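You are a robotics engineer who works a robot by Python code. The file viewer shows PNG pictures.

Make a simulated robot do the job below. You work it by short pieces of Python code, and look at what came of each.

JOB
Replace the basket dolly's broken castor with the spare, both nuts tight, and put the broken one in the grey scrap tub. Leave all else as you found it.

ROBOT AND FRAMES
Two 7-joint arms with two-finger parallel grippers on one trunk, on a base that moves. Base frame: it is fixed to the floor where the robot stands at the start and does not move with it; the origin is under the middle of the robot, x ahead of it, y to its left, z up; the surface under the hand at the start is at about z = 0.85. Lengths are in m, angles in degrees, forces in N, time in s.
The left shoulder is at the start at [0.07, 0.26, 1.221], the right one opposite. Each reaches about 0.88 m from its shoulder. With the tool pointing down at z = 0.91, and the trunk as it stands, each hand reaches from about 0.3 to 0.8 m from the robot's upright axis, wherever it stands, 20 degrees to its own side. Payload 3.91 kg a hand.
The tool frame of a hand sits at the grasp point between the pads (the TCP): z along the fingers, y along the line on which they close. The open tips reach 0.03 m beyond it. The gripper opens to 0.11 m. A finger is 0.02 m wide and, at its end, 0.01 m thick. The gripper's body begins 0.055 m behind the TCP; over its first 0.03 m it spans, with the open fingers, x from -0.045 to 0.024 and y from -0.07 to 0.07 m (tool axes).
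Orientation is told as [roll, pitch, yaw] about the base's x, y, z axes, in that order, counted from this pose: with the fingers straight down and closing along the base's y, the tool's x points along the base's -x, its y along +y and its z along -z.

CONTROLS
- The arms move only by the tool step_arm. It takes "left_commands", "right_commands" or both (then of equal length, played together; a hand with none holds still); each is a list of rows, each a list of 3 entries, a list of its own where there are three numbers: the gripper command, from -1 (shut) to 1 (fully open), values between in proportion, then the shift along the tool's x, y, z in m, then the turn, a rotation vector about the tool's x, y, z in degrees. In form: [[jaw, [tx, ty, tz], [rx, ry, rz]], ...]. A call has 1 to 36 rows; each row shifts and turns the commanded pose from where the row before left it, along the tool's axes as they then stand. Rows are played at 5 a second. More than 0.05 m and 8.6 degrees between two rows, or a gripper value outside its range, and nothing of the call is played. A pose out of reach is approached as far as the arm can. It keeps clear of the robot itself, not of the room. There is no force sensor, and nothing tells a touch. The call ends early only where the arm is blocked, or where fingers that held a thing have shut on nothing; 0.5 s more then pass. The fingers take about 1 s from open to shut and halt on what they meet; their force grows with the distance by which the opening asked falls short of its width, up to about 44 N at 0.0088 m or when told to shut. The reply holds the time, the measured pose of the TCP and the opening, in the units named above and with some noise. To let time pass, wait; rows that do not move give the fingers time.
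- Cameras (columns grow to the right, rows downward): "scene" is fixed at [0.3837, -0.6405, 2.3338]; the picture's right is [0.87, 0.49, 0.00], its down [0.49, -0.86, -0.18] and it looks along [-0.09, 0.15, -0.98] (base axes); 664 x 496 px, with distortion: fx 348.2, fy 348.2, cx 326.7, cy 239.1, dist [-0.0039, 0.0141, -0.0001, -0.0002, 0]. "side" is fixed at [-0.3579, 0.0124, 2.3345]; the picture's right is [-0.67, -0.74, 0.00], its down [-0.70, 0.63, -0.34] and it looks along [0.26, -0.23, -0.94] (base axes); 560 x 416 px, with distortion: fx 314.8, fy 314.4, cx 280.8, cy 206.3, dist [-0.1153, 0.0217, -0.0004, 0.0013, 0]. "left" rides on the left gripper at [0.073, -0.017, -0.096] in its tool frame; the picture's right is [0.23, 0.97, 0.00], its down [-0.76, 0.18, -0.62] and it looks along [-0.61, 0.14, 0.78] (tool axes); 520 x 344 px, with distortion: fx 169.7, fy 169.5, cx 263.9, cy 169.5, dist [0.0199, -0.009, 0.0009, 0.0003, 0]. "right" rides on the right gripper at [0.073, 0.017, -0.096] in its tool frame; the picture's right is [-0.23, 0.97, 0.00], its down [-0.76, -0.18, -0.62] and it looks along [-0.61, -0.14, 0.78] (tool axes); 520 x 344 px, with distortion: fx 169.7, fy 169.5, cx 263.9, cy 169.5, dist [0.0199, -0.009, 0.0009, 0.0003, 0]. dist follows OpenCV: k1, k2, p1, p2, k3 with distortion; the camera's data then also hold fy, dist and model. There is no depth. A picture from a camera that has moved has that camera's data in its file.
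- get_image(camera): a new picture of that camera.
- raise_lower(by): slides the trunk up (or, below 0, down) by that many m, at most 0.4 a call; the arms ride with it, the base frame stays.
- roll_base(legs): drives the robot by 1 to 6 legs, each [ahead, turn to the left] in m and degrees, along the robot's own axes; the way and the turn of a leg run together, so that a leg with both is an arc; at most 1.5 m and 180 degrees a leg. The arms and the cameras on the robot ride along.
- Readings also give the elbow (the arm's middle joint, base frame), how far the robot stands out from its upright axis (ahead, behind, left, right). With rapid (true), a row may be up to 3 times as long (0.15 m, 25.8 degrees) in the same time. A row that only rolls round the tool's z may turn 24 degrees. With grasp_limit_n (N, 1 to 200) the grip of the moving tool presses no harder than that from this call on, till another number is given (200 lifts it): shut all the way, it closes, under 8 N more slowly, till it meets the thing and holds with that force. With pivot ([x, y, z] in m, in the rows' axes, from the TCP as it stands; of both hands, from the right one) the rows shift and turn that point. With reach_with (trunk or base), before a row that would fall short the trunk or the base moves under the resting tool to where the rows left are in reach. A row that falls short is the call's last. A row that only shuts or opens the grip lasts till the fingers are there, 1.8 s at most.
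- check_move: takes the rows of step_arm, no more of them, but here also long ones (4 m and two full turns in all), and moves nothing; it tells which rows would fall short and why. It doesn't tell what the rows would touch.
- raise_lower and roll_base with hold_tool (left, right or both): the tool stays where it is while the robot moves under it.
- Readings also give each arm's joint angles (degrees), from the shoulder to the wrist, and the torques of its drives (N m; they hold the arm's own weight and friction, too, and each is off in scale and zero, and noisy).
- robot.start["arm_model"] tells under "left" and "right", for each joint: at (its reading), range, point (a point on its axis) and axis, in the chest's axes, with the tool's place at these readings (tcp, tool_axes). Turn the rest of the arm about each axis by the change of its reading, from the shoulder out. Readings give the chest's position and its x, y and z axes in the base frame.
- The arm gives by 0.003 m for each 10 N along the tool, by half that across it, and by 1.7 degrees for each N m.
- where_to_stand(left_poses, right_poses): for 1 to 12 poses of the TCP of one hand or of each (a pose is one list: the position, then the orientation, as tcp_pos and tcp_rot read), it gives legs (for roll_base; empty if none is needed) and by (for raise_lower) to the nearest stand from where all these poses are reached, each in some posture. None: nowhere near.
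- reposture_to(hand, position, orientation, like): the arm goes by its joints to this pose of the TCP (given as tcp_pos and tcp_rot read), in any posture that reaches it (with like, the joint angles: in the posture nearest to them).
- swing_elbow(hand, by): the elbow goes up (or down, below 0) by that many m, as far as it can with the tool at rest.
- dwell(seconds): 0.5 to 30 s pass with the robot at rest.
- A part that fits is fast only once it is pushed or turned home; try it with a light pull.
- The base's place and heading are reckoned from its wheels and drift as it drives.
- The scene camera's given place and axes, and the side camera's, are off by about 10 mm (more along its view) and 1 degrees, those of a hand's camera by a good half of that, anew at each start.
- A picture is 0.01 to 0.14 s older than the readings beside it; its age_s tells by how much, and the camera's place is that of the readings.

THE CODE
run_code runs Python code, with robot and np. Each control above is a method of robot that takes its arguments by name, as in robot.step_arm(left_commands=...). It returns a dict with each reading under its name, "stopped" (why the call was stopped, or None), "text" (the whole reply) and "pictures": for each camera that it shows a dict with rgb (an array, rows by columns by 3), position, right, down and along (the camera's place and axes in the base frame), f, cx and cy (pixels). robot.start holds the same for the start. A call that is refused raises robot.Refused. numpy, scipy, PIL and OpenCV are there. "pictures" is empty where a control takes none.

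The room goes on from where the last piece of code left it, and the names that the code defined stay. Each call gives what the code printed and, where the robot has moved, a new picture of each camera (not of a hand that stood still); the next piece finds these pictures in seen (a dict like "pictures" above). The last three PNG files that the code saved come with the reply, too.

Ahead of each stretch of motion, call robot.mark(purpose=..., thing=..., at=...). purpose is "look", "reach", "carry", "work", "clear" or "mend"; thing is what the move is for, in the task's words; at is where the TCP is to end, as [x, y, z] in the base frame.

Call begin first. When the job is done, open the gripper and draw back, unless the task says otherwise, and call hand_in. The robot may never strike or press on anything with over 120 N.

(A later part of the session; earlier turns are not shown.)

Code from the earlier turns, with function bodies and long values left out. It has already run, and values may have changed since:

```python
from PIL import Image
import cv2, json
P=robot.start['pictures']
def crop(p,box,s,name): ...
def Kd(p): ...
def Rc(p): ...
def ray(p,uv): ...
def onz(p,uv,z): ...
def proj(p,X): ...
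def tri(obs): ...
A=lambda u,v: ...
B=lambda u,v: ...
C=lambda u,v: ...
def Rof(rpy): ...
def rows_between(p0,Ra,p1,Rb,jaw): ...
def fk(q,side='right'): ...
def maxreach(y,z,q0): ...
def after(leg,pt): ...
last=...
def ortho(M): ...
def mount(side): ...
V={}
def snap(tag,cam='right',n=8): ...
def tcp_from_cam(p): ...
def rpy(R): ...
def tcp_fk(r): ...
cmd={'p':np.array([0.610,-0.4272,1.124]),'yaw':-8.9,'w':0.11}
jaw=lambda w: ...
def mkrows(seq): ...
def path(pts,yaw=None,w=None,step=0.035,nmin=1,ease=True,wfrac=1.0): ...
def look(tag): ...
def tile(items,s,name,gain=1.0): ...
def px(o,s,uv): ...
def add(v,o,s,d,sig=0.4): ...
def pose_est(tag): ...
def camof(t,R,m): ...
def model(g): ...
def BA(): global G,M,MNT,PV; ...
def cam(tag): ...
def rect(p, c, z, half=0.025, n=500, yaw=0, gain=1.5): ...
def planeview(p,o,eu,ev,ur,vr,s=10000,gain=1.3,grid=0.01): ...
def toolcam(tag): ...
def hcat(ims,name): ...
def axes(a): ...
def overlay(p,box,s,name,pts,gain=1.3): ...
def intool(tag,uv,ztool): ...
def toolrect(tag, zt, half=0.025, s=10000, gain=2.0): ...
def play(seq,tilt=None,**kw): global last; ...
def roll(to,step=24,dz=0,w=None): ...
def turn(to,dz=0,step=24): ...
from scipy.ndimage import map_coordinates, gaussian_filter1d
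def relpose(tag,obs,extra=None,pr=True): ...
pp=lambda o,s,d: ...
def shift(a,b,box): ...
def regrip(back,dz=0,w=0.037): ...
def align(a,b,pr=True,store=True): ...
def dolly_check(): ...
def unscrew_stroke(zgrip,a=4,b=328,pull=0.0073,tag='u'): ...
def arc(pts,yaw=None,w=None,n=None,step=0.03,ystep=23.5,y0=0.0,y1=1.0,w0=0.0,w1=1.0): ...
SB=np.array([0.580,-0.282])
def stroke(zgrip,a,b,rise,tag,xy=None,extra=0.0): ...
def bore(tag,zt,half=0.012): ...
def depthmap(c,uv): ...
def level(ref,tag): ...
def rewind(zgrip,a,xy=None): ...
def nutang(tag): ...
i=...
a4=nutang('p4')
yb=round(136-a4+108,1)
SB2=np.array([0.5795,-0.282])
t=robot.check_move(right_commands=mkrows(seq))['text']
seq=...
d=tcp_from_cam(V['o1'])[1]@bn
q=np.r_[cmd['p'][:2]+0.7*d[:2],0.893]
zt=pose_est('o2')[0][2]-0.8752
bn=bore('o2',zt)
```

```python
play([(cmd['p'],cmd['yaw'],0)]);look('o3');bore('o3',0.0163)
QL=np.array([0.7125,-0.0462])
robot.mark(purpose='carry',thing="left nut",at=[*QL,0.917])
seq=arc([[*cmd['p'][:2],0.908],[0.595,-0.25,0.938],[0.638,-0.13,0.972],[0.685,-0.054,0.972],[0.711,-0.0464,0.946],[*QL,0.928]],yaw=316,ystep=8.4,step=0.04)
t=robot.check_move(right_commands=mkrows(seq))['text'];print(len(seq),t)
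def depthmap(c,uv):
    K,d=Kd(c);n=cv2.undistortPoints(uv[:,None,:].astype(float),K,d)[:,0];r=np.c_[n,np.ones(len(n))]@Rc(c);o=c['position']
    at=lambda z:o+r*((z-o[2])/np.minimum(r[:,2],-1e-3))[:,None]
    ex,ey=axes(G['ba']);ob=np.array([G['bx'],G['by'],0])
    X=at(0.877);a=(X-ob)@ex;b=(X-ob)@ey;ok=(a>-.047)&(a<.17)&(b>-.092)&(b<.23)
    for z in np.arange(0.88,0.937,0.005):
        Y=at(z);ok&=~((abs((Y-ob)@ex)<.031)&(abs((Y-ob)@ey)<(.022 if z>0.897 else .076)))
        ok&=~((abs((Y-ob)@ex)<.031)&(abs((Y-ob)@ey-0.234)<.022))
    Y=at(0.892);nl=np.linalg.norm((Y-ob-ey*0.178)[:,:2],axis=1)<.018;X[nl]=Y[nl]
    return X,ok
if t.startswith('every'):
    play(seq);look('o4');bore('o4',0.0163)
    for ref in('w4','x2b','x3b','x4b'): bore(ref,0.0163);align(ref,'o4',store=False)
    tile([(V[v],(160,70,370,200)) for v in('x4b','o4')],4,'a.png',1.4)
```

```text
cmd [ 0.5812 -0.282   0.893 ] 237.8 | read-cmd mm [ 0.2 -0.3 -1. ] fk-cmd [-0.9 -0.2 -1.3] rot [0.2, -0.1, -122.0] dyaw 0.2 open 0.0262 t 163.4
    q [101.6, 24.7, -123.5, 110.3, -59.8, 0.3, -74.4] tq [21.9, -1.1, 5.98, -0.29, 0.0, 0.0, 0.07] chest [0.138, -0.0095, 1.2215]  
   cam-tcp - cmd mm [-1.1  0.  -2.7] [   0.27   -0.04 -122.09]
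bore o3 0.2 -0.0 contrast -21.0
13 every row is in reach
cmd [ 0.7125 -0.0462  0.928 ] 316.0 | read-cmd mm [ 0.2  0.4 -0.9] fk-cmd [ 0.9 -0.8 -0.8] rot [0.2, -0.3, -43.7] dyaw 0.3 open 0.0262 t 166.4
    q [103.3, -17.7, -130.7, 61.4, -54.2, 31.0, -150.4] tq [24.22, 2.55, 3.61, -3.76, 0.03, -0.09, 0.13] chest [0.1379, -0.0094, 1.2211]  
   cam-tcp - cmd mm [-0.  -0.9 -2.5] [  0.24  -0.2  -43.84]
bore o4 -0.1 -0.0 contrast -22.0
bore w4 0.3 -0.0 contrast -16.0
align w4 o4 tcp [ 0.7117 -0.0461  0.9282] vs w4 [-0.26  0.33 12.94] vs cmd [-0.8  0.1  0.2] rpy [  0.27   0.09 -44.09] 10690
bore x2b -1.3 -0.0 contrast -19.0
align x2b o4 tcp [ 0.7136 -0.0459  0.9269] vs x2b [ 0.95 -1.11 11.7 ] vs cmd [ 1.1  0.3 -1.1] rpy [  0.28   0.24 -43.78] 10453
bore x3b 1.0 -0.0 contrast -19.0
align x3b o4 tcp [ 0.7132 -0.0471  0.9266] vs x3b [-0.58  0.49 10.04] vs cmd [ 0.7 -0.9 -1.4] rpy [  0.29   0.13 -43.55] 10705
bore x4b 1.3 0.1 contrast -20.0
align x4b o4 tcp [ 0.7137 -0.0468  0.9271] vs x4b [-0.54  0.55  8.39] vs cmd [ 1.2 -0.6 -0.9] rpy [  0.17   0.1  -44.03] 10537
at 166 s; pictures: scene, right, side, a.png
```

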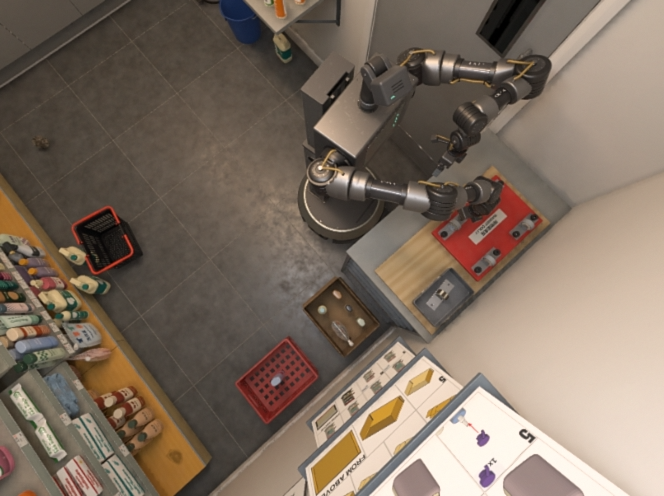

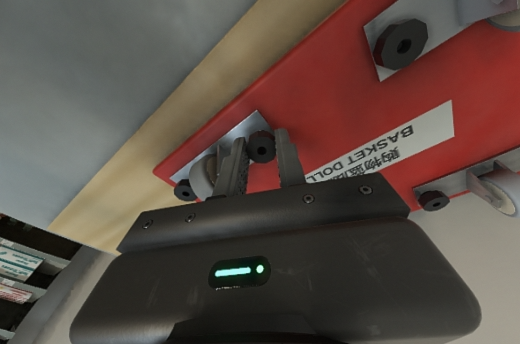

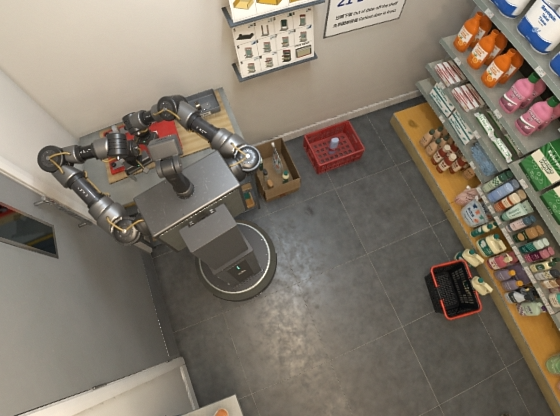

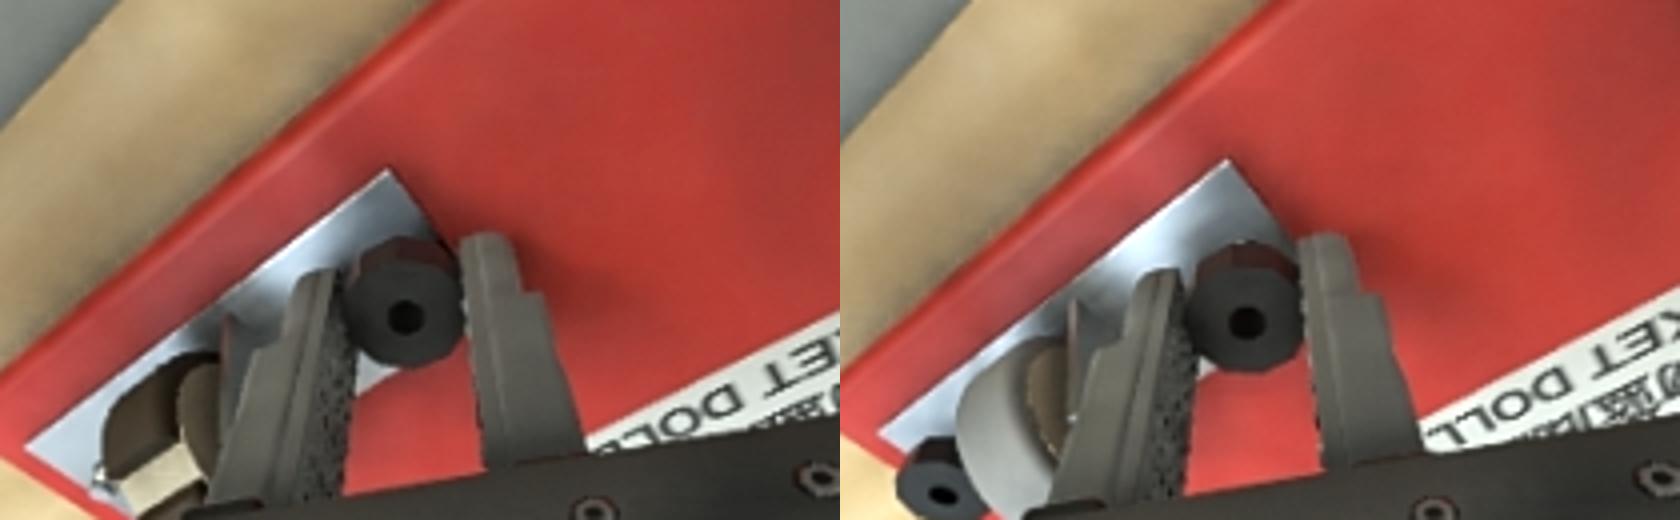

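```python
play([(np.r_[QL,z],316,0) for z in(0.9245,0.9215,0.919,0.917)]);look('o5');level('x4b','o5');level('w4','o5');level('w4','x4b');level('u4b','n6')
```

```text
cmd [ 0.7125 -0.0462  0.917 ] 316 | read-cmd mm [ 0.6 -0.8  2.1] fk-cmd [0.2 0.1 2.3] rot [0.2, -0.3, -43.9] dyaw 0.1 open 0.0262 t 167.4
    q [102.4, -17.9, -131.1, 61.0, -53.8, 30.6, -150.3] tq [20.81, 2.58, 2.99, -2.51, -0.05, 0.18, 0.08] chest [0.1379, -0.0091, 1.2212]  
   cam-tcp - cmd mm [ 0.5 -0.2  1.1] [  0.22  -0.18 -43.89]
bore x4b 1.3 0.1 contrast -20.0
bore o5 -0.1 -0.0 contrast -20.0
nut o5 vs x4b [0.02 0.01 0.58] hand [-0.74  0.6  -0.21]
bore w4 0.3 -0.0 contrast -16.0
bore o5 -0.1 -0.0 contrast -20.0
nut o5 vs w4 [-0.04 -0.02  3.96] hand [-0.47  0.41  4.25]
bore w4 0.3 -0.0 contrast -16.0
bore x4b 1.3 0.1 contrast -20.0
nut x4b vs w4 [-0.04 -0.02  3.34] hand [ 0.3  -0.2   4.41]
bore u4b -1.5 -0.3 contrast -21.0
bore n6 -0.6 -0.0 contrast -20.0
nut n6 vs u4b [0.07 0.07 0.24] hand [-0.11  0.09  1.9 ]
at 167 s; pictures: scene, right, side
```

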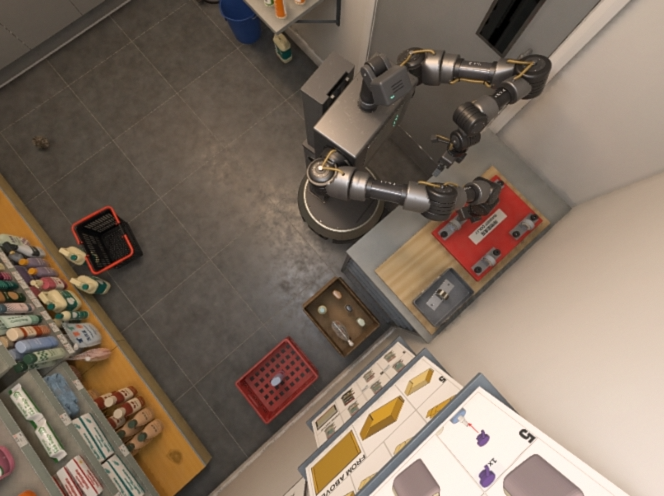

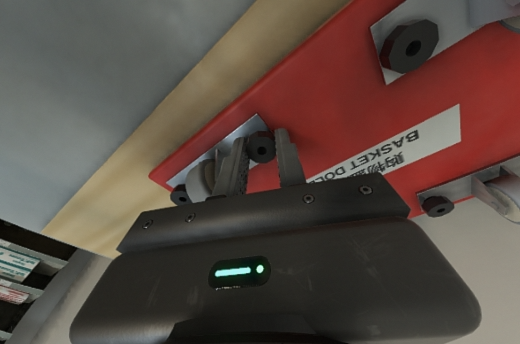

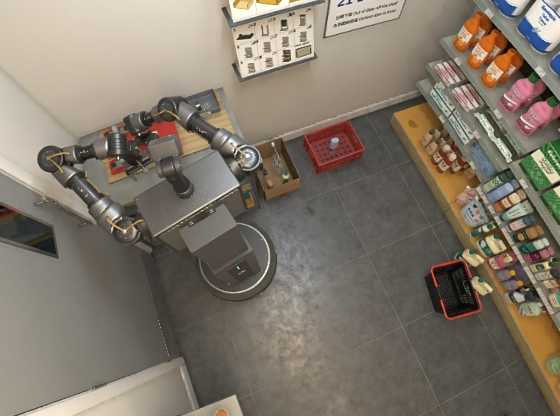

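```python
robot.mark(purpose='work',thing="left nut",at=[*QL,0.913])
ys_=[304,292]+list(range(268,15,-24))+[4,-8]
QL=np.array([0.7127,-0.0461])
play([(np.r_[QL,0.917-0.0012*(316-y)/324],y,0) for y in ys_]);look('o6');level('x5a','o6');level('x4a','o6')
play([(np.r_[QL,0.9195],-8,0),(np.r_[QL,0.9225],-8,0)]);look('o7');align('o6','o7',store=False);dolly_check()
```

```text
cmd [ 0.7127 -0.0461  0.9158] -8 | read-cmd mm [ 0.6 -1.1  1.4] fk-cmd [-0.5  0.6  2.3] rot [-0.1, -0.2, -7.8] dyaw 0.2 open 0.0262 t 170.9
    q [91.9, -15.5, -107.1, 49.2, -77.7, 12.6, 154.6] tq [20.02, 0.7, 3.52, -0.76, -0.36, 0.08, 0.09] chest [0.1374, -0.008, 1.222]  
   cam-tcp - cmd mm [-0. -1.  1.] [-0.06 -0.11 -7.79]
bore x5a 1.2 0.1 contrast -18.0
bore o6 -0.2 -0.1 contrast -17.0
nut o6 vs x5a [ 0.04  0.11 -0.26] hand [-0.71  0.23 -1.33]
bore x4a 1.4 0.1 contrast -17.0
bore o6 -0.2 -0.1 contrast -17.0
nut o6 vs x4a [0.02 0.06 0.89] hand [-0.86  0.17 -0.32]
cmd [ 0.7127 -0.0461  0.9225] -8 | read-cmd mm [ 0.7 -1.1 -5.3] fk-cmd [ 0.5 -0.7 -5. ] rot [0.0, -0.1, -7.9] dyaw 0.1 open 0.0262 t 171.4
    q [92.0, -15.3, -106.7, 49.7, -77.8, 12.4, 154.9] tq [28.97, -0.15, 6.11, -2.51, -0.16, -0.02, 0.01] chest [0.1395, -0.0102, 1.2205]  
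   cam-tcp - cmd mm [-0.  -1.  -5.8] [ 0.03 -0.05 -7.88]
align o6 o7 tcp [ 0.7128 -0.047   0.9168] vs o6 [ 0.07  0.05 -0.  ] vs cmd [ 0.1 -0.9 -5.7] rpy [ 0.01 -0.09 -8.15] 7588
dolly (array([-16.3358, -12.3927]), 0.54) dolly (array([-0.2195, -0.4024]), 0.98)
at 171 s; pictures: scene, right, side
```

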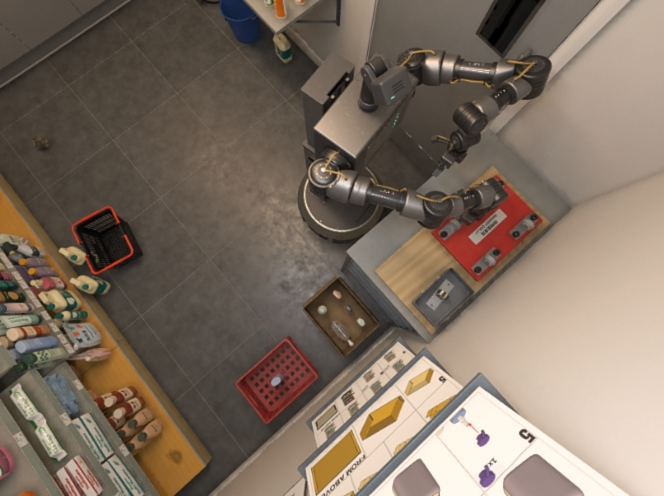

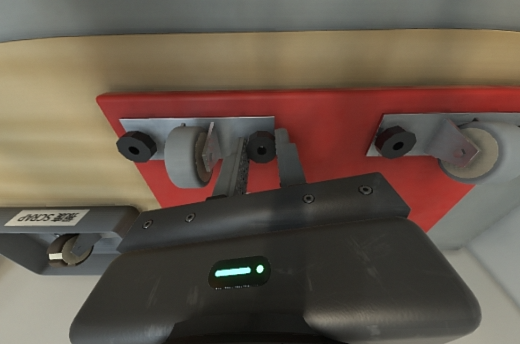

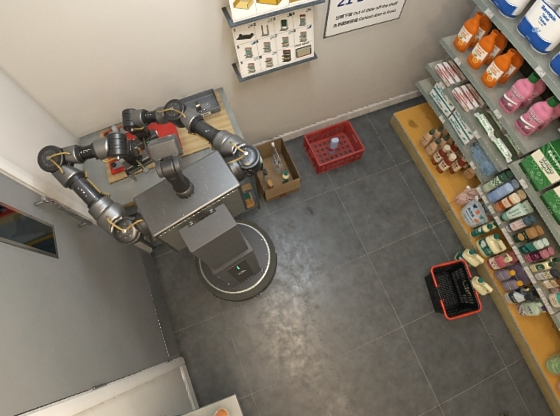

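```python
play([(np.r_[QL,0.9185],-8,0)])
stroke(0.9176,316,-8,-0.0012,'q2',xy=QL);bore('q2b',0.0163)
stroke(0.9165,316,-8,-0.0012,'q3');bore('q3b',0.0163)
stroke(0.9154,316,-8,-0.0012,'q4');level('x2a','q4b');level('w3','q4b');dolly_check()
for v in('q2a','q2b','q3a','q3b','q4a','q4b'):nutang(v)
```

```text
cmd [ 0.7127 -0.0461  0.9185] -8 | read-cmd mm [ 0.7 -1.1 -1.3] fk-cmd [ 0.4  0.1 -2.2] rot [-0.1, -0.2, -7.9] dyaw 0.1 open 0.0262 t 171.9
    q [92.8, -15.5, -109.0, 50.2, -76.2, 14.5, 156.0] tq [25.03, -0.46, 4.72, -2.04, 0.06, 0.07, 0.02] chest [0.1381, -0.0087, 1.219]  
cmd [ 0.7127 -0.0461  0.9176] 316 | read-cmd mm [ 0.2 -0.3 -0.9] fk-cmd [ 0.8 -0.8 -1.1] rot [0.1, -0.1, -43.5] dyaw 0.5 open 0.0263 t 176.3
    q [102.1, -17.9, -131.1, 60.9, -53.8, 30.5, -150.7] tq [23.19, 1.74, 3.14, -3.82, -0.48, 0.27, 0.05] chest [0.1395, -0.01, 1.2209]  
   cam-tcp - cmd mm [-1.3 -0.6 -1.9] [  0.18   0.04 -43.77]
cmd [ 0.7127 -0.0461  0.9164] -8.0 | read-cmd mm [ 0.2 -1.  -1.2] fk-cmd [-0.2 -1.4  0.2] rot [-0.3, -0.2, -7.9] dyaw 0.1 open 0.0263 t 179.6
    q [91.4, -15.6, -105.9, 48.5, -78.7, 11.5, 154.1] tq [23.61, -0.33, 4.73, -1.61, -0.2, -0.04, 0.11] chest [0.1384, -0.0104, 1.2211]  
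   cam-tcp - cmd mm [ 0.2  0.5 -1.5] [-0.21 -0.   -8.02]
rise mm -1.5
bore q2b -0.8 -0.3 contrast -17.0
cmd [ 0.7127 -0.0461  0.9165] 316 | read-cmd mm [ 1.  -0.9 -2.4] fk-cmd [ 1.1 -1.  -3.2] rot [0.2, -0.1, -43.6] dyaw 0.4 open 0.0267 t 183.9
    q [101.3, -17.7, -130.2, 60.2, -55.0, 29.9, -151.8] tq [23.34, 1.98, 3.19, -3.72, -0.64, 0.27, 0.11] chest [0.1399, -0.0097, 1.2205]  
   cam-tcp - cmd mm [ 0.3 -2.1 -3.6] [  0.24  -0.03 -43.66]
cmd [ 0.7127 -0.0461  0.9153] -8.0 | read-cmd mm [-0.4 -0.7 -2.4] fk-cmd [ 1.  -0.7 -3.1] rot [0.0, -0.1, -8.1] dyaw -0.1 open 0.0267 t 187.2
    q [91.8, -15.4, -107.9, 49.7, -76.8, 13.1, 155.4] tq [24.48, -0.11, 4.9, -1.69, -0.58, 0.24, 0.06] chest [0.14, -0.0096, 1.2204]  
   cam-tcp - cmd mm [ 0.6 -0.5 -3.3] [ 0.08 -0.07 -8.  ]
rise mm -1.2
bore q3b -1.7 -0.6 contrast -15.0
cmd [ 0.7127 -0.0461  0.9154] 316 | read-cmd mm [-0.6 -0.6 -2.3] fk-cmd [ 0.1  0.1 -1.5] rot [0.2, 0.0, -43.5] dyaw 0.5 open 0.0269 t 192.0
    q [101.9, -18.1, -132.0, 60.8, -52.8, 30.8, -150.2] tq [22.91, 2.57, 2.93, -3.62, -0.59, 0.3, 0.06] chest [0.1385, -0.0088, 1.2222]  
   cam-tcp - cmd mm [-0.4  0.8 -3. ] [  0.07   0.13 -43.63]
cmd [ 0.7127 -0.0461  0.9142] -8.0 | read-cmd mm [-0.9 -0.6 -1.8] fk-cmd [-0.2 -0.1 -1.1] rot [0.0, -0.2, -7.9] dyaw 0.1 open 0.0269 t 195.3
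    q [91.4, -15.4, -107.1, 49.2, -77.4, 12.2, 154.9] tq [21.7, 0.53, 4.37, -0.75, -0.61, 0.44, 0.09] chest [0.1383, -0.0086, 1.2217]  
   cam-tcp - cmd mm [-0.4 -0.  -3. ] [-0.06 -0.01 -7.96]
rise mm -0.7
bore x2a -1.8 -0.2 contrast -16.0
bore q4b -1.8 -0.5 contrast -14.0
nut q4b vs x2a [ 0.01  0.02 -0.81] hand [ 0.99 -0.09 -2.39]
bore w3 0.1 -0.1 contrast -13.0
bore q4b -1.8 -0.5 contrast -14.0
nut q4b vs w3 [-0.18 -0.44  0.93] hand [-0.7  -0.32 -1.22]
dolly (array([-18.71 , -17.325]), 0.53) dolly (array([-0.1793, -0.4131]), 0.97) 
bore q2a -1.0 -0.2 contrast -19.0
  nut angle in hand q2a -1.1 amp 0.2
bore q2b -0.8 -0.3 contrast -17.0
  nut angle in hand q2b 1.8 amp 0.17
bore q3a -1.4 -0.4 contrast -18.0
  nut angle in hand q3a 2.4 amp 0.26
bore q3b -1.7 -0.6 contrast -15.0
  nut angle in hand q3b 2.3 amp 0.14
bore q4a -1.6 -0.4 contrast -18.0
  nut angle in hand q4a 1.6 amp 0.24
bore q4b -1.8 -0.5 contrast -14.0
  nut angle in hand q4b 2.1 amp 0.18
at 195 s; pictures: scene, right, side
```

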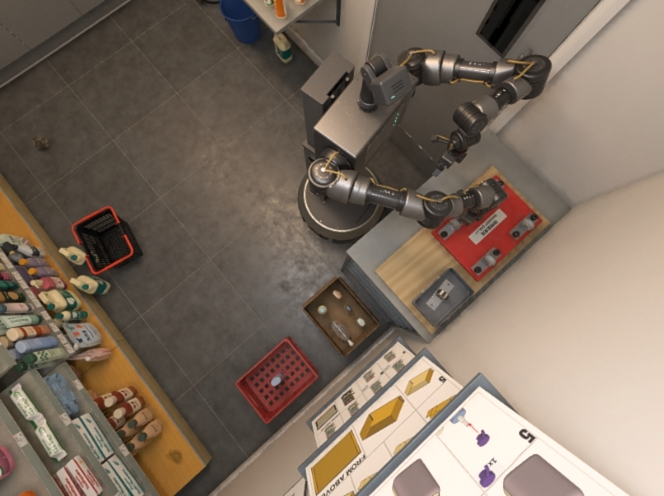

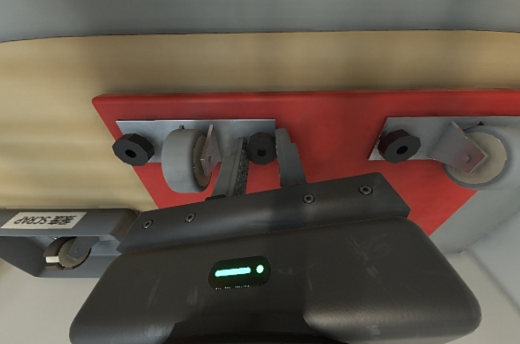

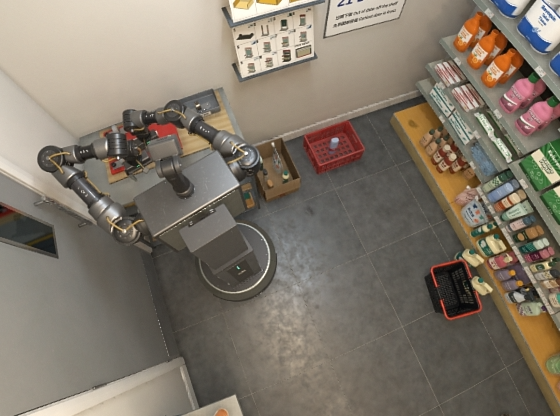

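```python
rewind(0.9152,208,xy=[0.7131,-0.0461]);look('q5a');nutang('q5a')
play(roll(88,dz=-0.0004)+[(cmd['p']+[0,0,-0.0005],76,0),(cmd['p']+[0,0,-0.0005],64,0)]);look('q5b');a_prev=nutang('q5b')
for i in range(6):
    turn(cmd['yaw']-8);look('r%d'%i);a=nutang('r%d'%i);slip=(a_prev-a+18)%36-18;a_prev=a;print('slip',slip)
    if i>=1 and slip>6 and last['right_joint torques'][6]>0.28:break
dolly_check()
hcat([toolrect(v,0.0163,s=8000,gain=2.3) for v in('q5a','q5b','r0','r%d'%i)],'a.png')
```

```text
cmd [ 0.7131 -0.0461  0.9152] 208 | read-cmd mm [-1.2 -0.7 -2.6] fk-cmd [ 0.  -0.9 -3.5] rot [0.0, 0.3, -151.9] dyaw 0.1 open 0.0264 t 198.7
    q [98.8, -16.7, -124.6, 58.0, -61.2, 25.9, -48.2] tq [24.38, 1.22, 4.35, -3.14, 0.24, -0.05, 0.07] chest [0.1391, -0.0099, 1.2202]  
   cam-tcp - cmd mm [-0.7 -0.2 -3.8] [  -0.06    0.43 -151.85]
bore q5a -1.0 -0.3 contrast -43.0
  nut angle in hand q5a -2.4 amp 0.26
cmd [ 0.7131 -0.0461  0.9147] 64 | read-cmd mm [ 0.  -1.5 -3.5] fk-cmd [-0.5 -1.5 -2.4] rot [-0.1, 0.1, 64.6] dyaw 0.6 open 0.0264 t 200.7
    q [92.9, -15.7, -110.8, 50.6, -74.8, 15.7, 84.4] tq [23.31, 0.35, 4.12, -2.41, -0.11, -0.02, 0.44] chest [0.1385, -0.0102, 1.2202]  
   cam-tcp - cmd mm [ 0.3 -1.  -2.9] [ 0.03  0.08 64.51]
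bore q5b -1.7 -0.3 contrast -12.0
  nut angle in hand q5b 2.0 amp 0.24
cmd [ 0.7131 -0.0461  0.9147] 56.0 | read-cmd mm [-0.4 -2.  -3.5] fk-cmd [-0.4 -2.8 -2.2] rot [0.0, 0.0, 57.2] dyaw 1.2 open 0.027 t 201.4
    q [93.8, -15.6, -112.9, 52.0, -73.0, 17.3, 93.5] tq [23.21, 0.74, 4.74, -2.26, -0.33, 0.17, 0.44] chest [0.1385, -0.0104, 1.2205]  
   cam-tcp - cmd mm [-0.7 -1.7 -3.1] [-0.05  0.16 57.03]
bore r0 -2.1 -0.2 contrast -15.0
  nut angle in hand r0 -4.7 amp 0.2
slip 6.78319931556068
cmd [ 0.7131 -0.0461  0.9147] 48.0 | read-cmd mm [-0.5 -2.  -3.5] fk-cmd [ 0.9 -3.1 -2. ] rot [0.0, 0.1, 48.6] dyaw 0.6 open 0.0263 t 201.9
    q [93.8, -15.7, -113.4, 51.9, -72.6, 17.7, 102.2] tq [24.25, 0.38, 4.53, -2.28, -0.2, -0.14, 0.28] chest [0.1395, -0.0106, 1.2218]  
   cam-tcp - cmd mm [-0.6 -1.1 -2.5] [-0.04  0.14 48.49]
bore r1 -2.4 -0.3 contrast -13.0
  nut angle in hand r1 -15.5 amp 0.29
slip 10.776533675760106
cmd [ 0.7131 -0.0461  0.9147] 40.0 | read-cmd mm [-0.4 -1.7 -3.5] fk-cmd [ 0.4 -1.8 -2.2] rot [0.0, 0.0, 40.9] dyaw 0.9 open 0.026 t 202.5
    q [94.0, -15.8, -113.8, 52.2, -72.2, 18.1, 110.2] tq [24.15, 1.14, 4.94, -2.92, -0.09, 0.22, 0.42] chest [0.1397, -0.0106, 1.2215]  
   cam-tcp - cmd mm [-1.2  0.2 -3.9] [ 0.03  0.12 40.9 ]
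bore r2 -2.3 -0.3 contrast -12.0
  nut angle in hand r2 16.3 amp 0.22
slip 4.210887781139043
cmd [ 0.7131 -0.0461  0.9147] 32.0 | read-cmd mm [-0.4 -1.6 -3.5] fk-cmd [ 1.1 -2.4 -1.8] rot [0.0, 0.1, 33.3] dyaw 1.3 open 0.0266 t 203.1
    q [93.3, -15.7, -112.0, 51.2, -73.8, 16.6, 116.5] tq [23.62, 0.39, 4.64, -2.79, -0.29, -0.1, 0.6] chest [0.1399, -0.0107, 1.2216]  
   cam-tcp - cmd mm [-0.1 -1.4 -2.4] [-0.04  0.15 33.22]
bore r3 -2.2 -0.3 contrast -12.0
  nut angle in hand r3 9.7 amp 0.2
slip 6.584851149179606
dolly (array([-24.3096, -17.3332]), 0.52) dolly (array([-0.1776, -0.4284]), 0.98)
at 203 s; pictures: scene, right, side, a.png
```

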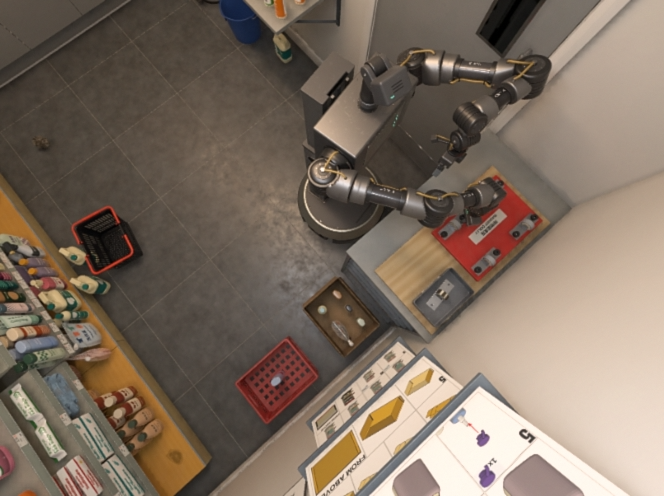

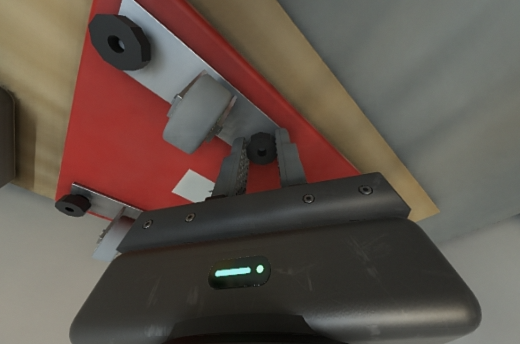

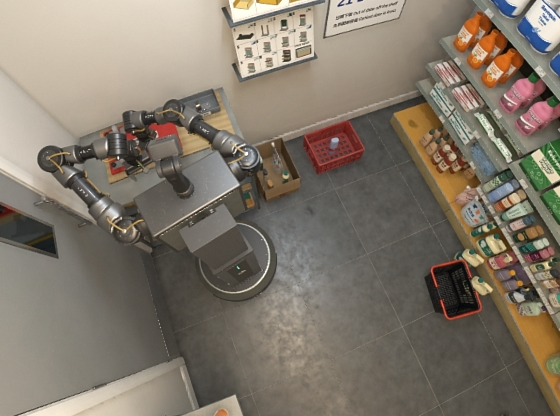

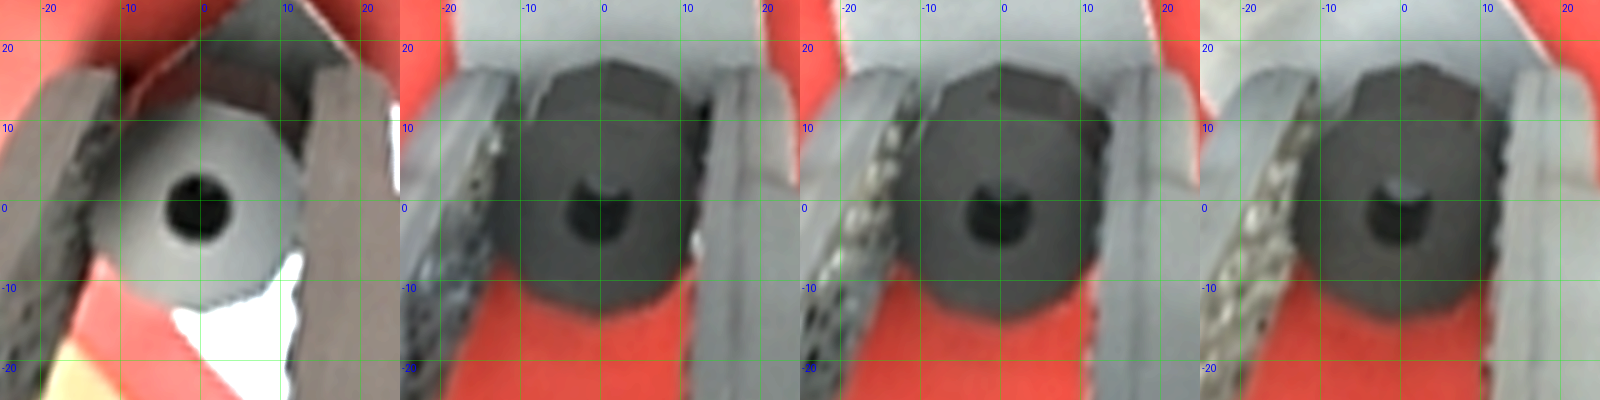

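```python
level('w3','r3')
def nutview(tag,zt=0.015):
    b=bore(tag,zt);R=tcp_from_cam(V[tag])[1]
    return planeview(toolcam(tag),b,R.T@[0,-1,0],R.T@[1,0,0],(-.02,.02),(-.02,.02),s=7500,gain=2.5)
hcat([nutview(v) for v in('q5b','r0','r1','r2','r3')],'a.png')
hcat([nutview(v) for v in('y5b','z0','z1')],'b.png')
```

```text
bore w3 0.1 -0.1 contrast -13.0
bore r3 -2.2 -0.3 contrast -12.0
nut r3 vs w3 [-1.36  3.69  7.57] hand [-1.18  3.44  3.91]
bore q5b -0.9 -0.1 contrast -12.0
bore r0 -1.3 -0.0 contrast -15.0
bore r1 -1.6 -0.1 contrast -13.0
bore r2 -1.5 -0.1 contrast -12.0
bore r3 -1.3 -0.1 contrast -12.0
bore y5b 0.7 0.3 contrast -38.0
bore z0 1.7 0.2 contrast -37.0
bore z1 1.7 0.1 contrast -26.0
at 203 s; pictures: a.png, b.png
```

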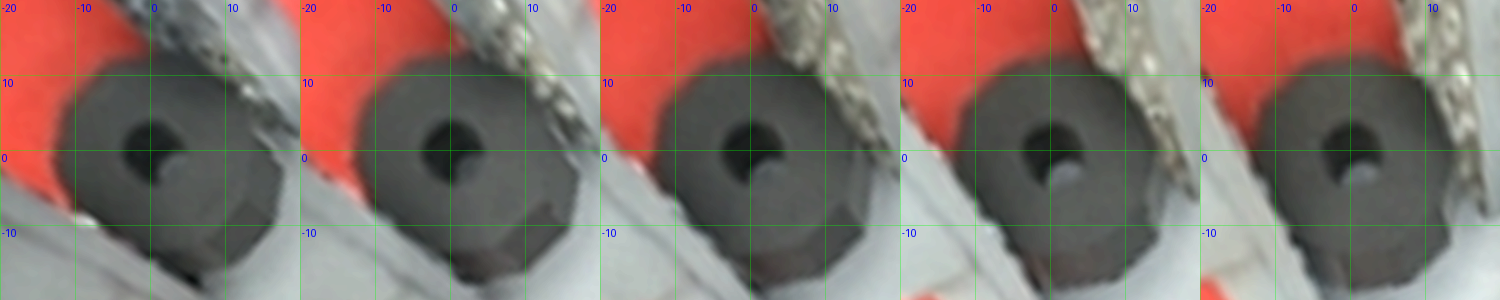

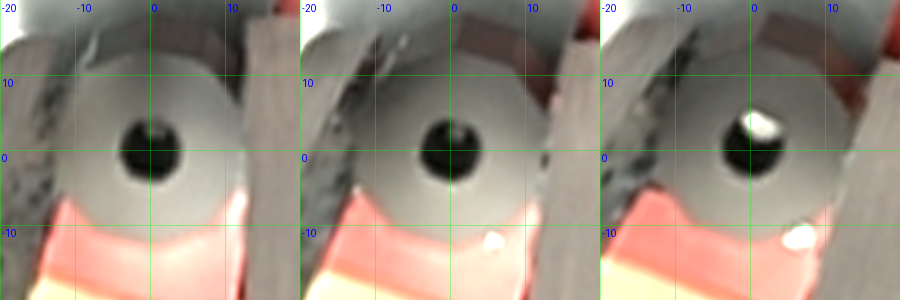

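```python
robot.mark(purpose='clear',thing="left nut",at=[0.60,-0.27,1.08])
play([(cmd['p'],cmd['yaw'],0.038)])
play(arc([[*cmd['p'][:2],0.945],[0.711,-0.048,0.976]],yaw=-2,ystep=8.55,step=0.025));look('f1')
seq=arc([[0.69,-0.085,1.01],[0.60,-0.27,1.08]],yaw=0,w=0.11,w0=0.2,step=0.045,ystep=8)
t=robot.check_move(right_commands=mkrows(seq))['text'];print(t)
if t.startswith('every'): play(seq);look('f2')
dolly_check();snap('s9','scene');snap('d9','side')
tile([(V['f1'],(190,80,310,150))],12,'a.png',1.5)
crop(V['f2'],(170,60,520,230),4,'b.png')
tile([(P['scene'],(370,150,570,350)),(V['s9'],(370,150,570,350))],4,'c.png')
```

```text
cmd [ 0.7131 -0.0461  0.9147] 32.0 | read-cmd mm [-0.2 -1.7 -3.5] fk-cmd [ 0.6 -1.7 -1.7] rot [0.2, 0.1, 32.3] dyaw 0.3 open 0.0377 t 204.0
    q [93.2, -15.8, -111.8, 51.0, -74.0, 16.5, 117.3] tq [23.25, -0.14, 4.35, -2.36, 0.09, -0.11, 0.14] chest [0.1397, -0.0106, 1.2216]  
cmd [ 0.711 -0.048  0.976] -2.0 | read-cmd mm [-2.1 -0.4 -2.6] fk-cmd [-0.3 -1.8 -2.3] rot [0.1, -0.2, -2.0] dyaw 0.0 open 0.0377 t 205.2
    q [101.2, -14.1, -111.8, 57.6, -74.6, 22.0, 155.8] tq [24.36, 1.74, 4.48, -2.79, 0.07, 0.04, 0.07] chest [0.1395, -0.0106, 1.2215]  
   cam-tcp - cmd mm [-2.  -0.4 -2.3] [ 0.01 -0.22 -2.08]
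every row is in reach
cmd [ 0.6  -0.27  1.08] 0.0 | read-cmd mm [ 0.9 -2.8 -2.4] fk-cmd [-0.1 -4.3 -3.8] rot [0.3, -0.4, 0.5] dyaw 0.5 open 0.1098 t 207.3
    q [121.1, 25.5, -113.4, 109.7, -71.6, 22.9, 163.1] tq [20.91, -1.86, 5.87, -3.12, -0.13, 0.05, 0.02] chest [0.1384, -0.0102, 1.2191]  
   cam-tcp - cmd mm [-1.  -3.3 -2.7] [ 0.24 -0.36  0.31]
dolly (array([-0.23  , -0.8721]), 1.0) dolly (array([-0.0621, -0.2941]), 0.99)
at 207 s; pictures: scene, right, side, a.png, b.png, c.png
```

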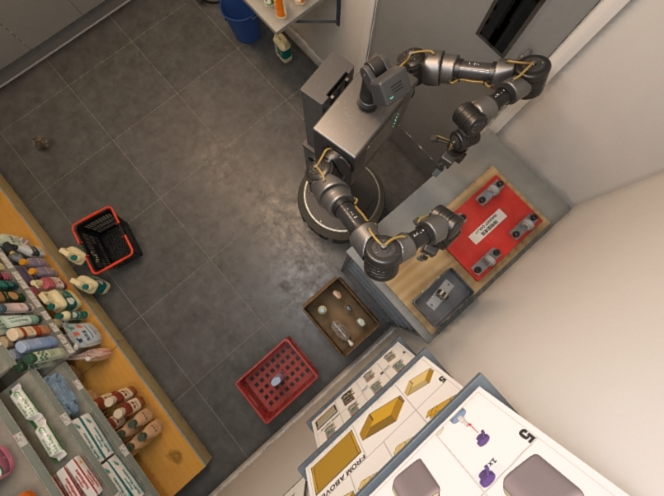

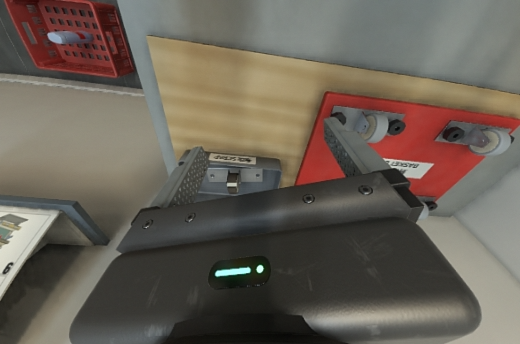

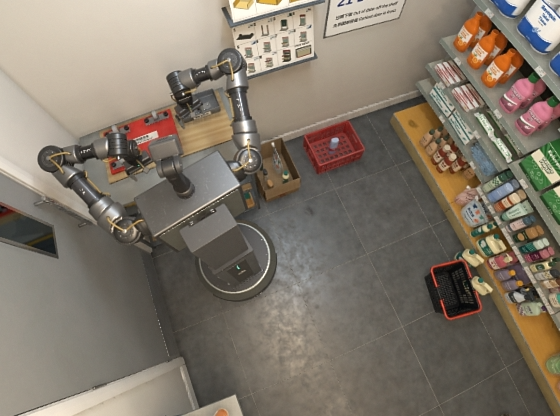

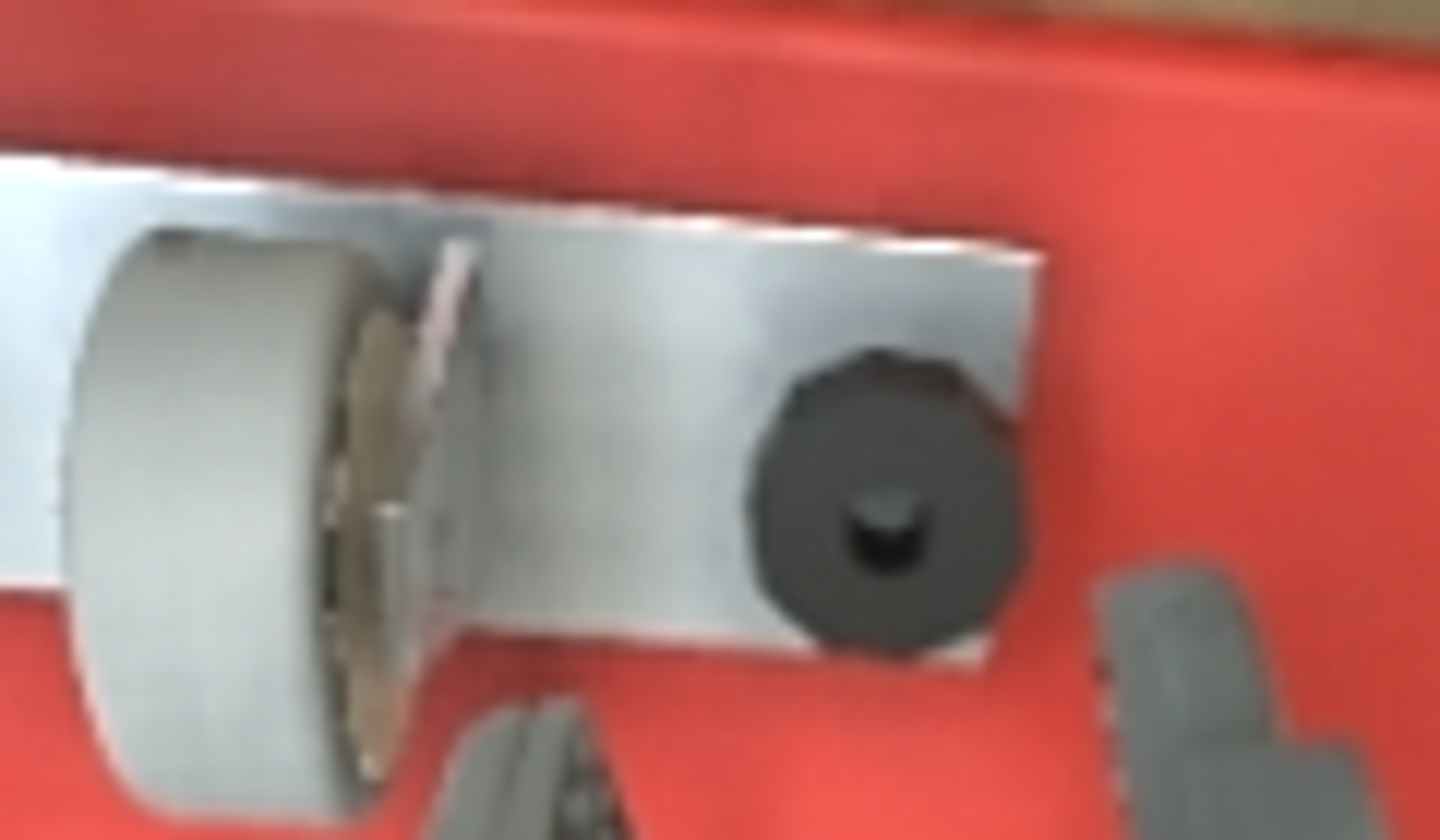

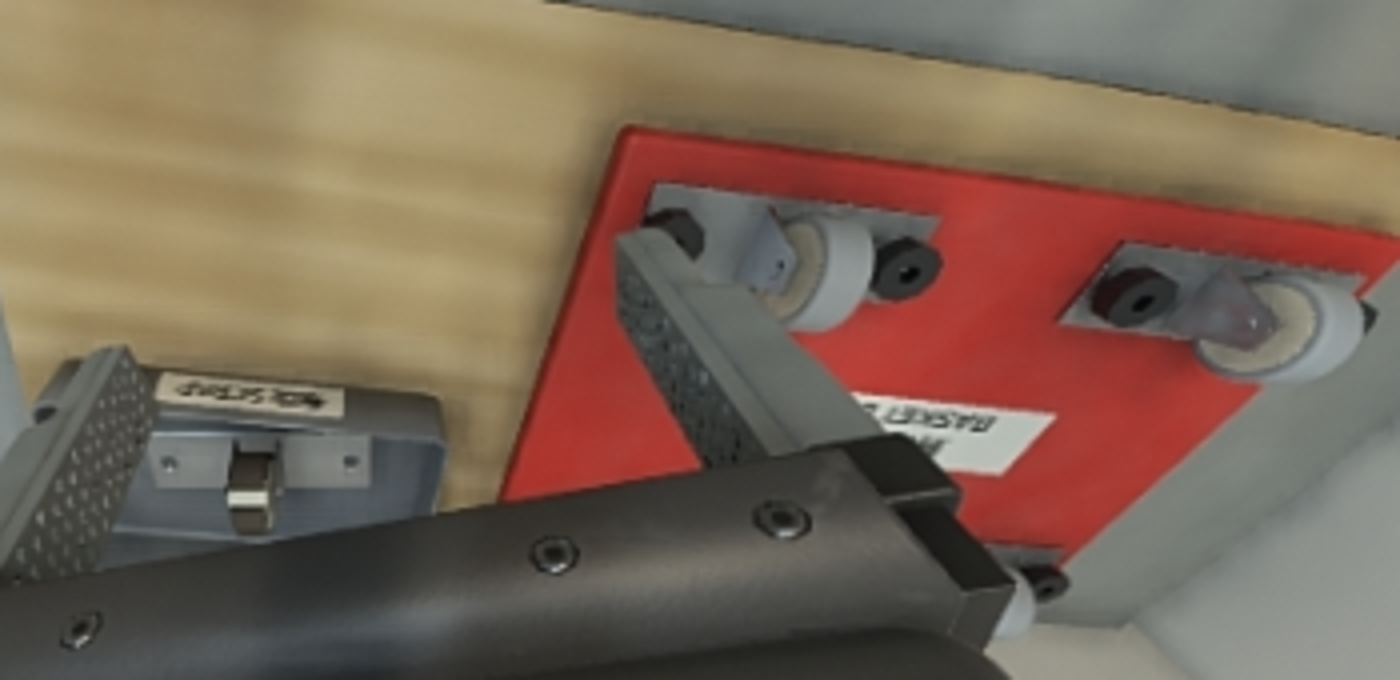

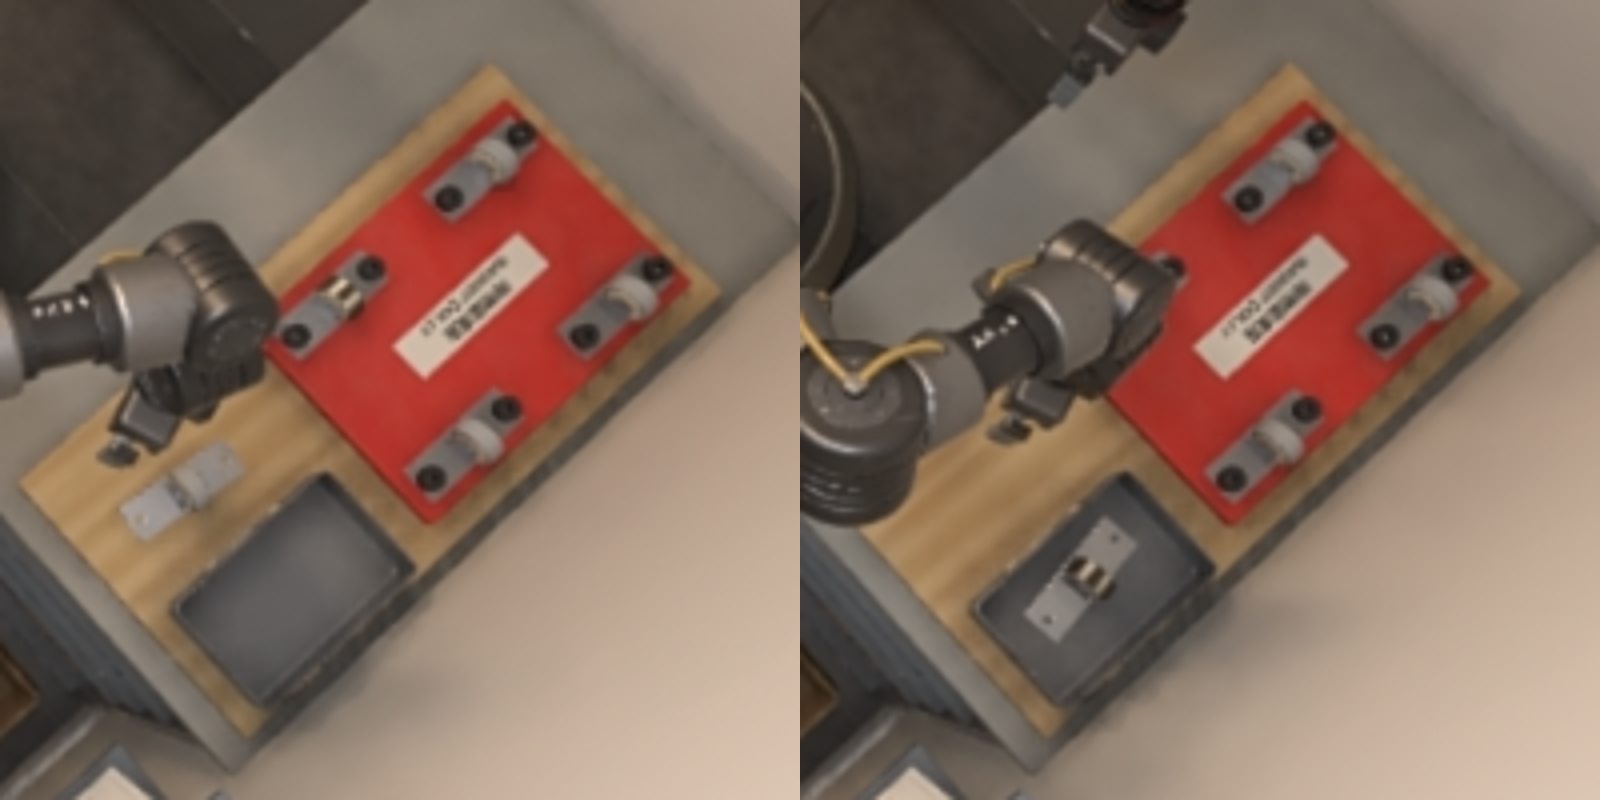

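```python
x=relpose('f2',pp((170,60),4,dict(bNR=(655,183),bNL=(944,216))) + [(M['bhL']+[0,0,G['nh']],px((170,60),4,(910,272)))])
align('w1','f1');align('q4b','o6',store=False)
ex,ey=axes(G['ba'])
PV.pop('w1',None)
def camp(tag):
    p=camof(*(PV[tag] if tag in PV else tcp_from_cam(V[tag])),MNT);p['rgb']=V[tag]['rgb'];return p
ims=[planeview(camp(v),[G['bx'],G['by'],0.8963],-ey,ex,(-.085,.085),(-.03,.03),s=8000,gain=1.7) for v in('v3','w1','f1')]
out=Image.new('RGB',(ims[0].width,3*ims[0].height))
for i,im in enumerate(ims):out.paste(im,(0,i*im.height))
out.save('a.png')
```

```text
f2 tcp in model [ 0.5958 -0.2718  1.0775] delta mm [-3.2  1.5  0.2] dyaw -0.54 res [ 0.  -0.1 -0.4 -0.1  0.4  0.2]
align w1 f1 tcp [ 0.7092 -0.046   0.9712] vs w1 [-1.39 -2.09 34.93] vs cmd [-1.8  2.  -4.8] rpy [ 0.22 -0.31 -1.72] 6442
align q4b o6 tcp [ 0.7125 -0.0463  0.9165] vs q4b [ 0.2  -0.16  5.31] vs cmd [-0.2 -0.2  0.7] rpy [ 0.07 -0.15 -7.72] 7399
at 207 s; pictures: a.png
```

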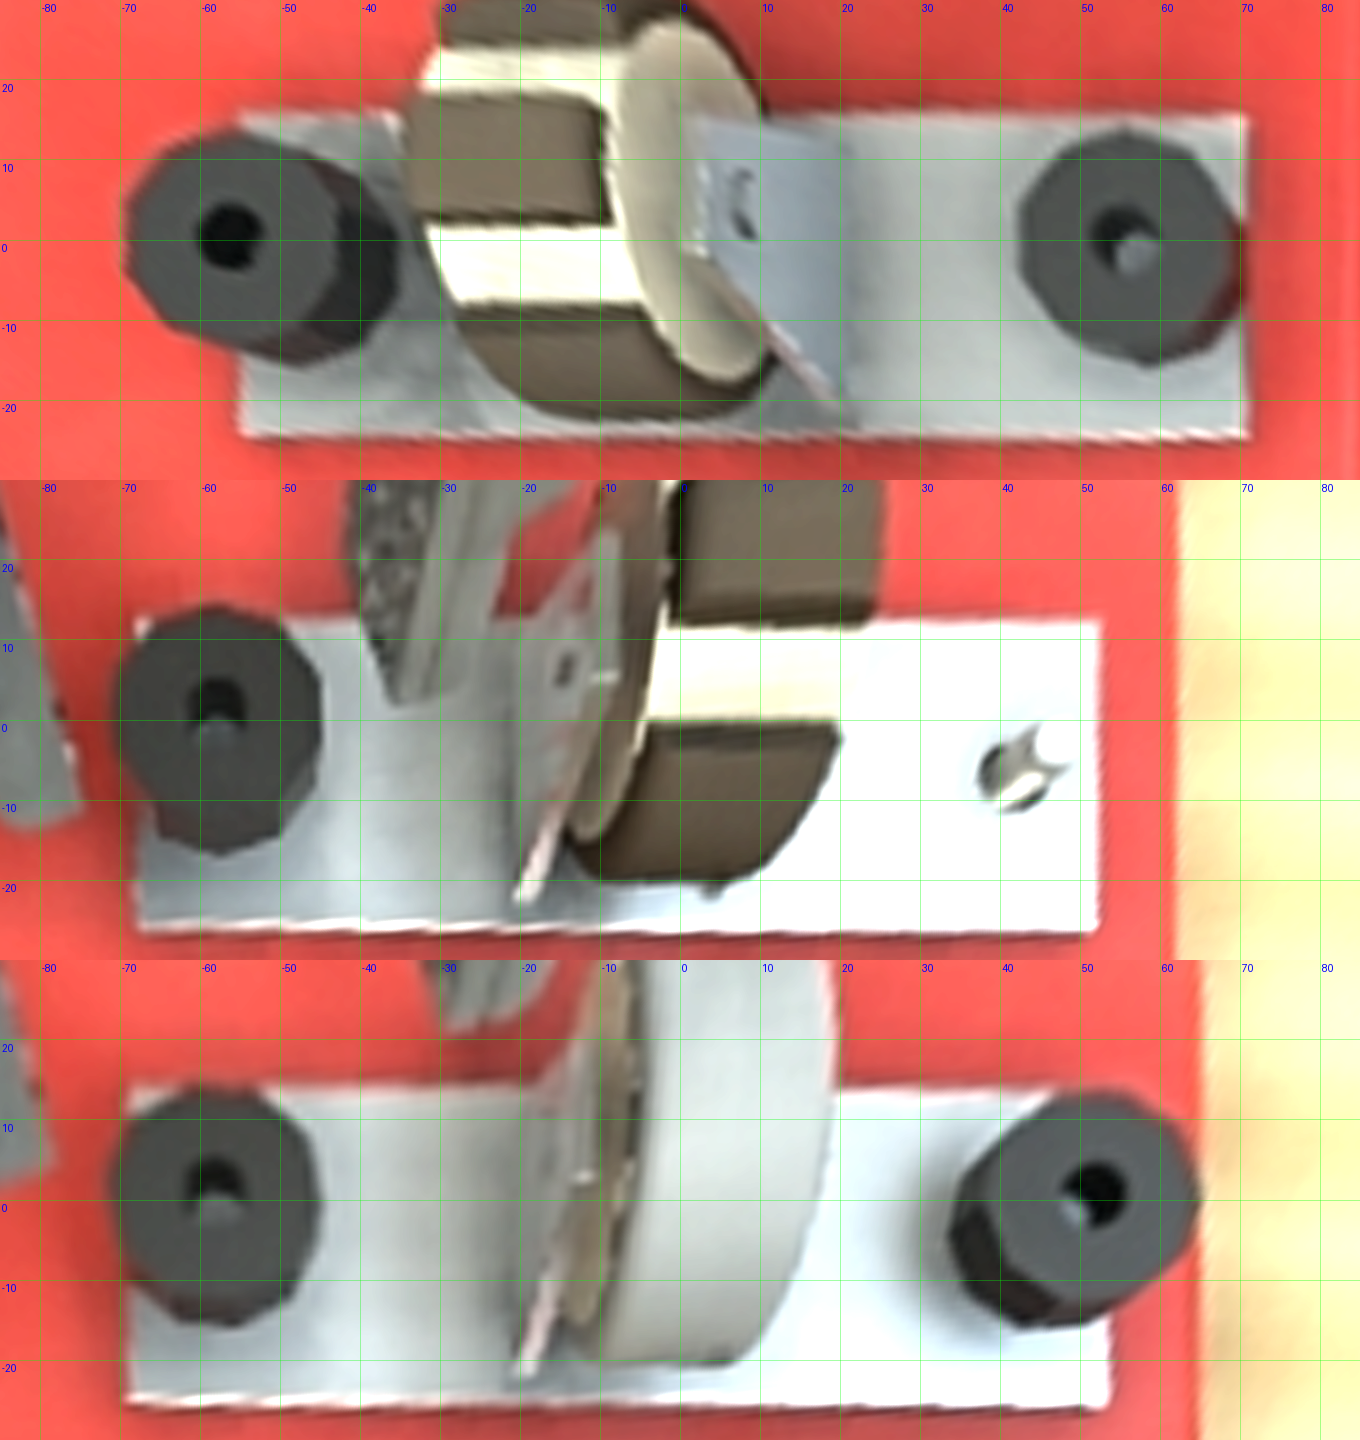

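Request:
hand_in()

```text
Handed in.
```

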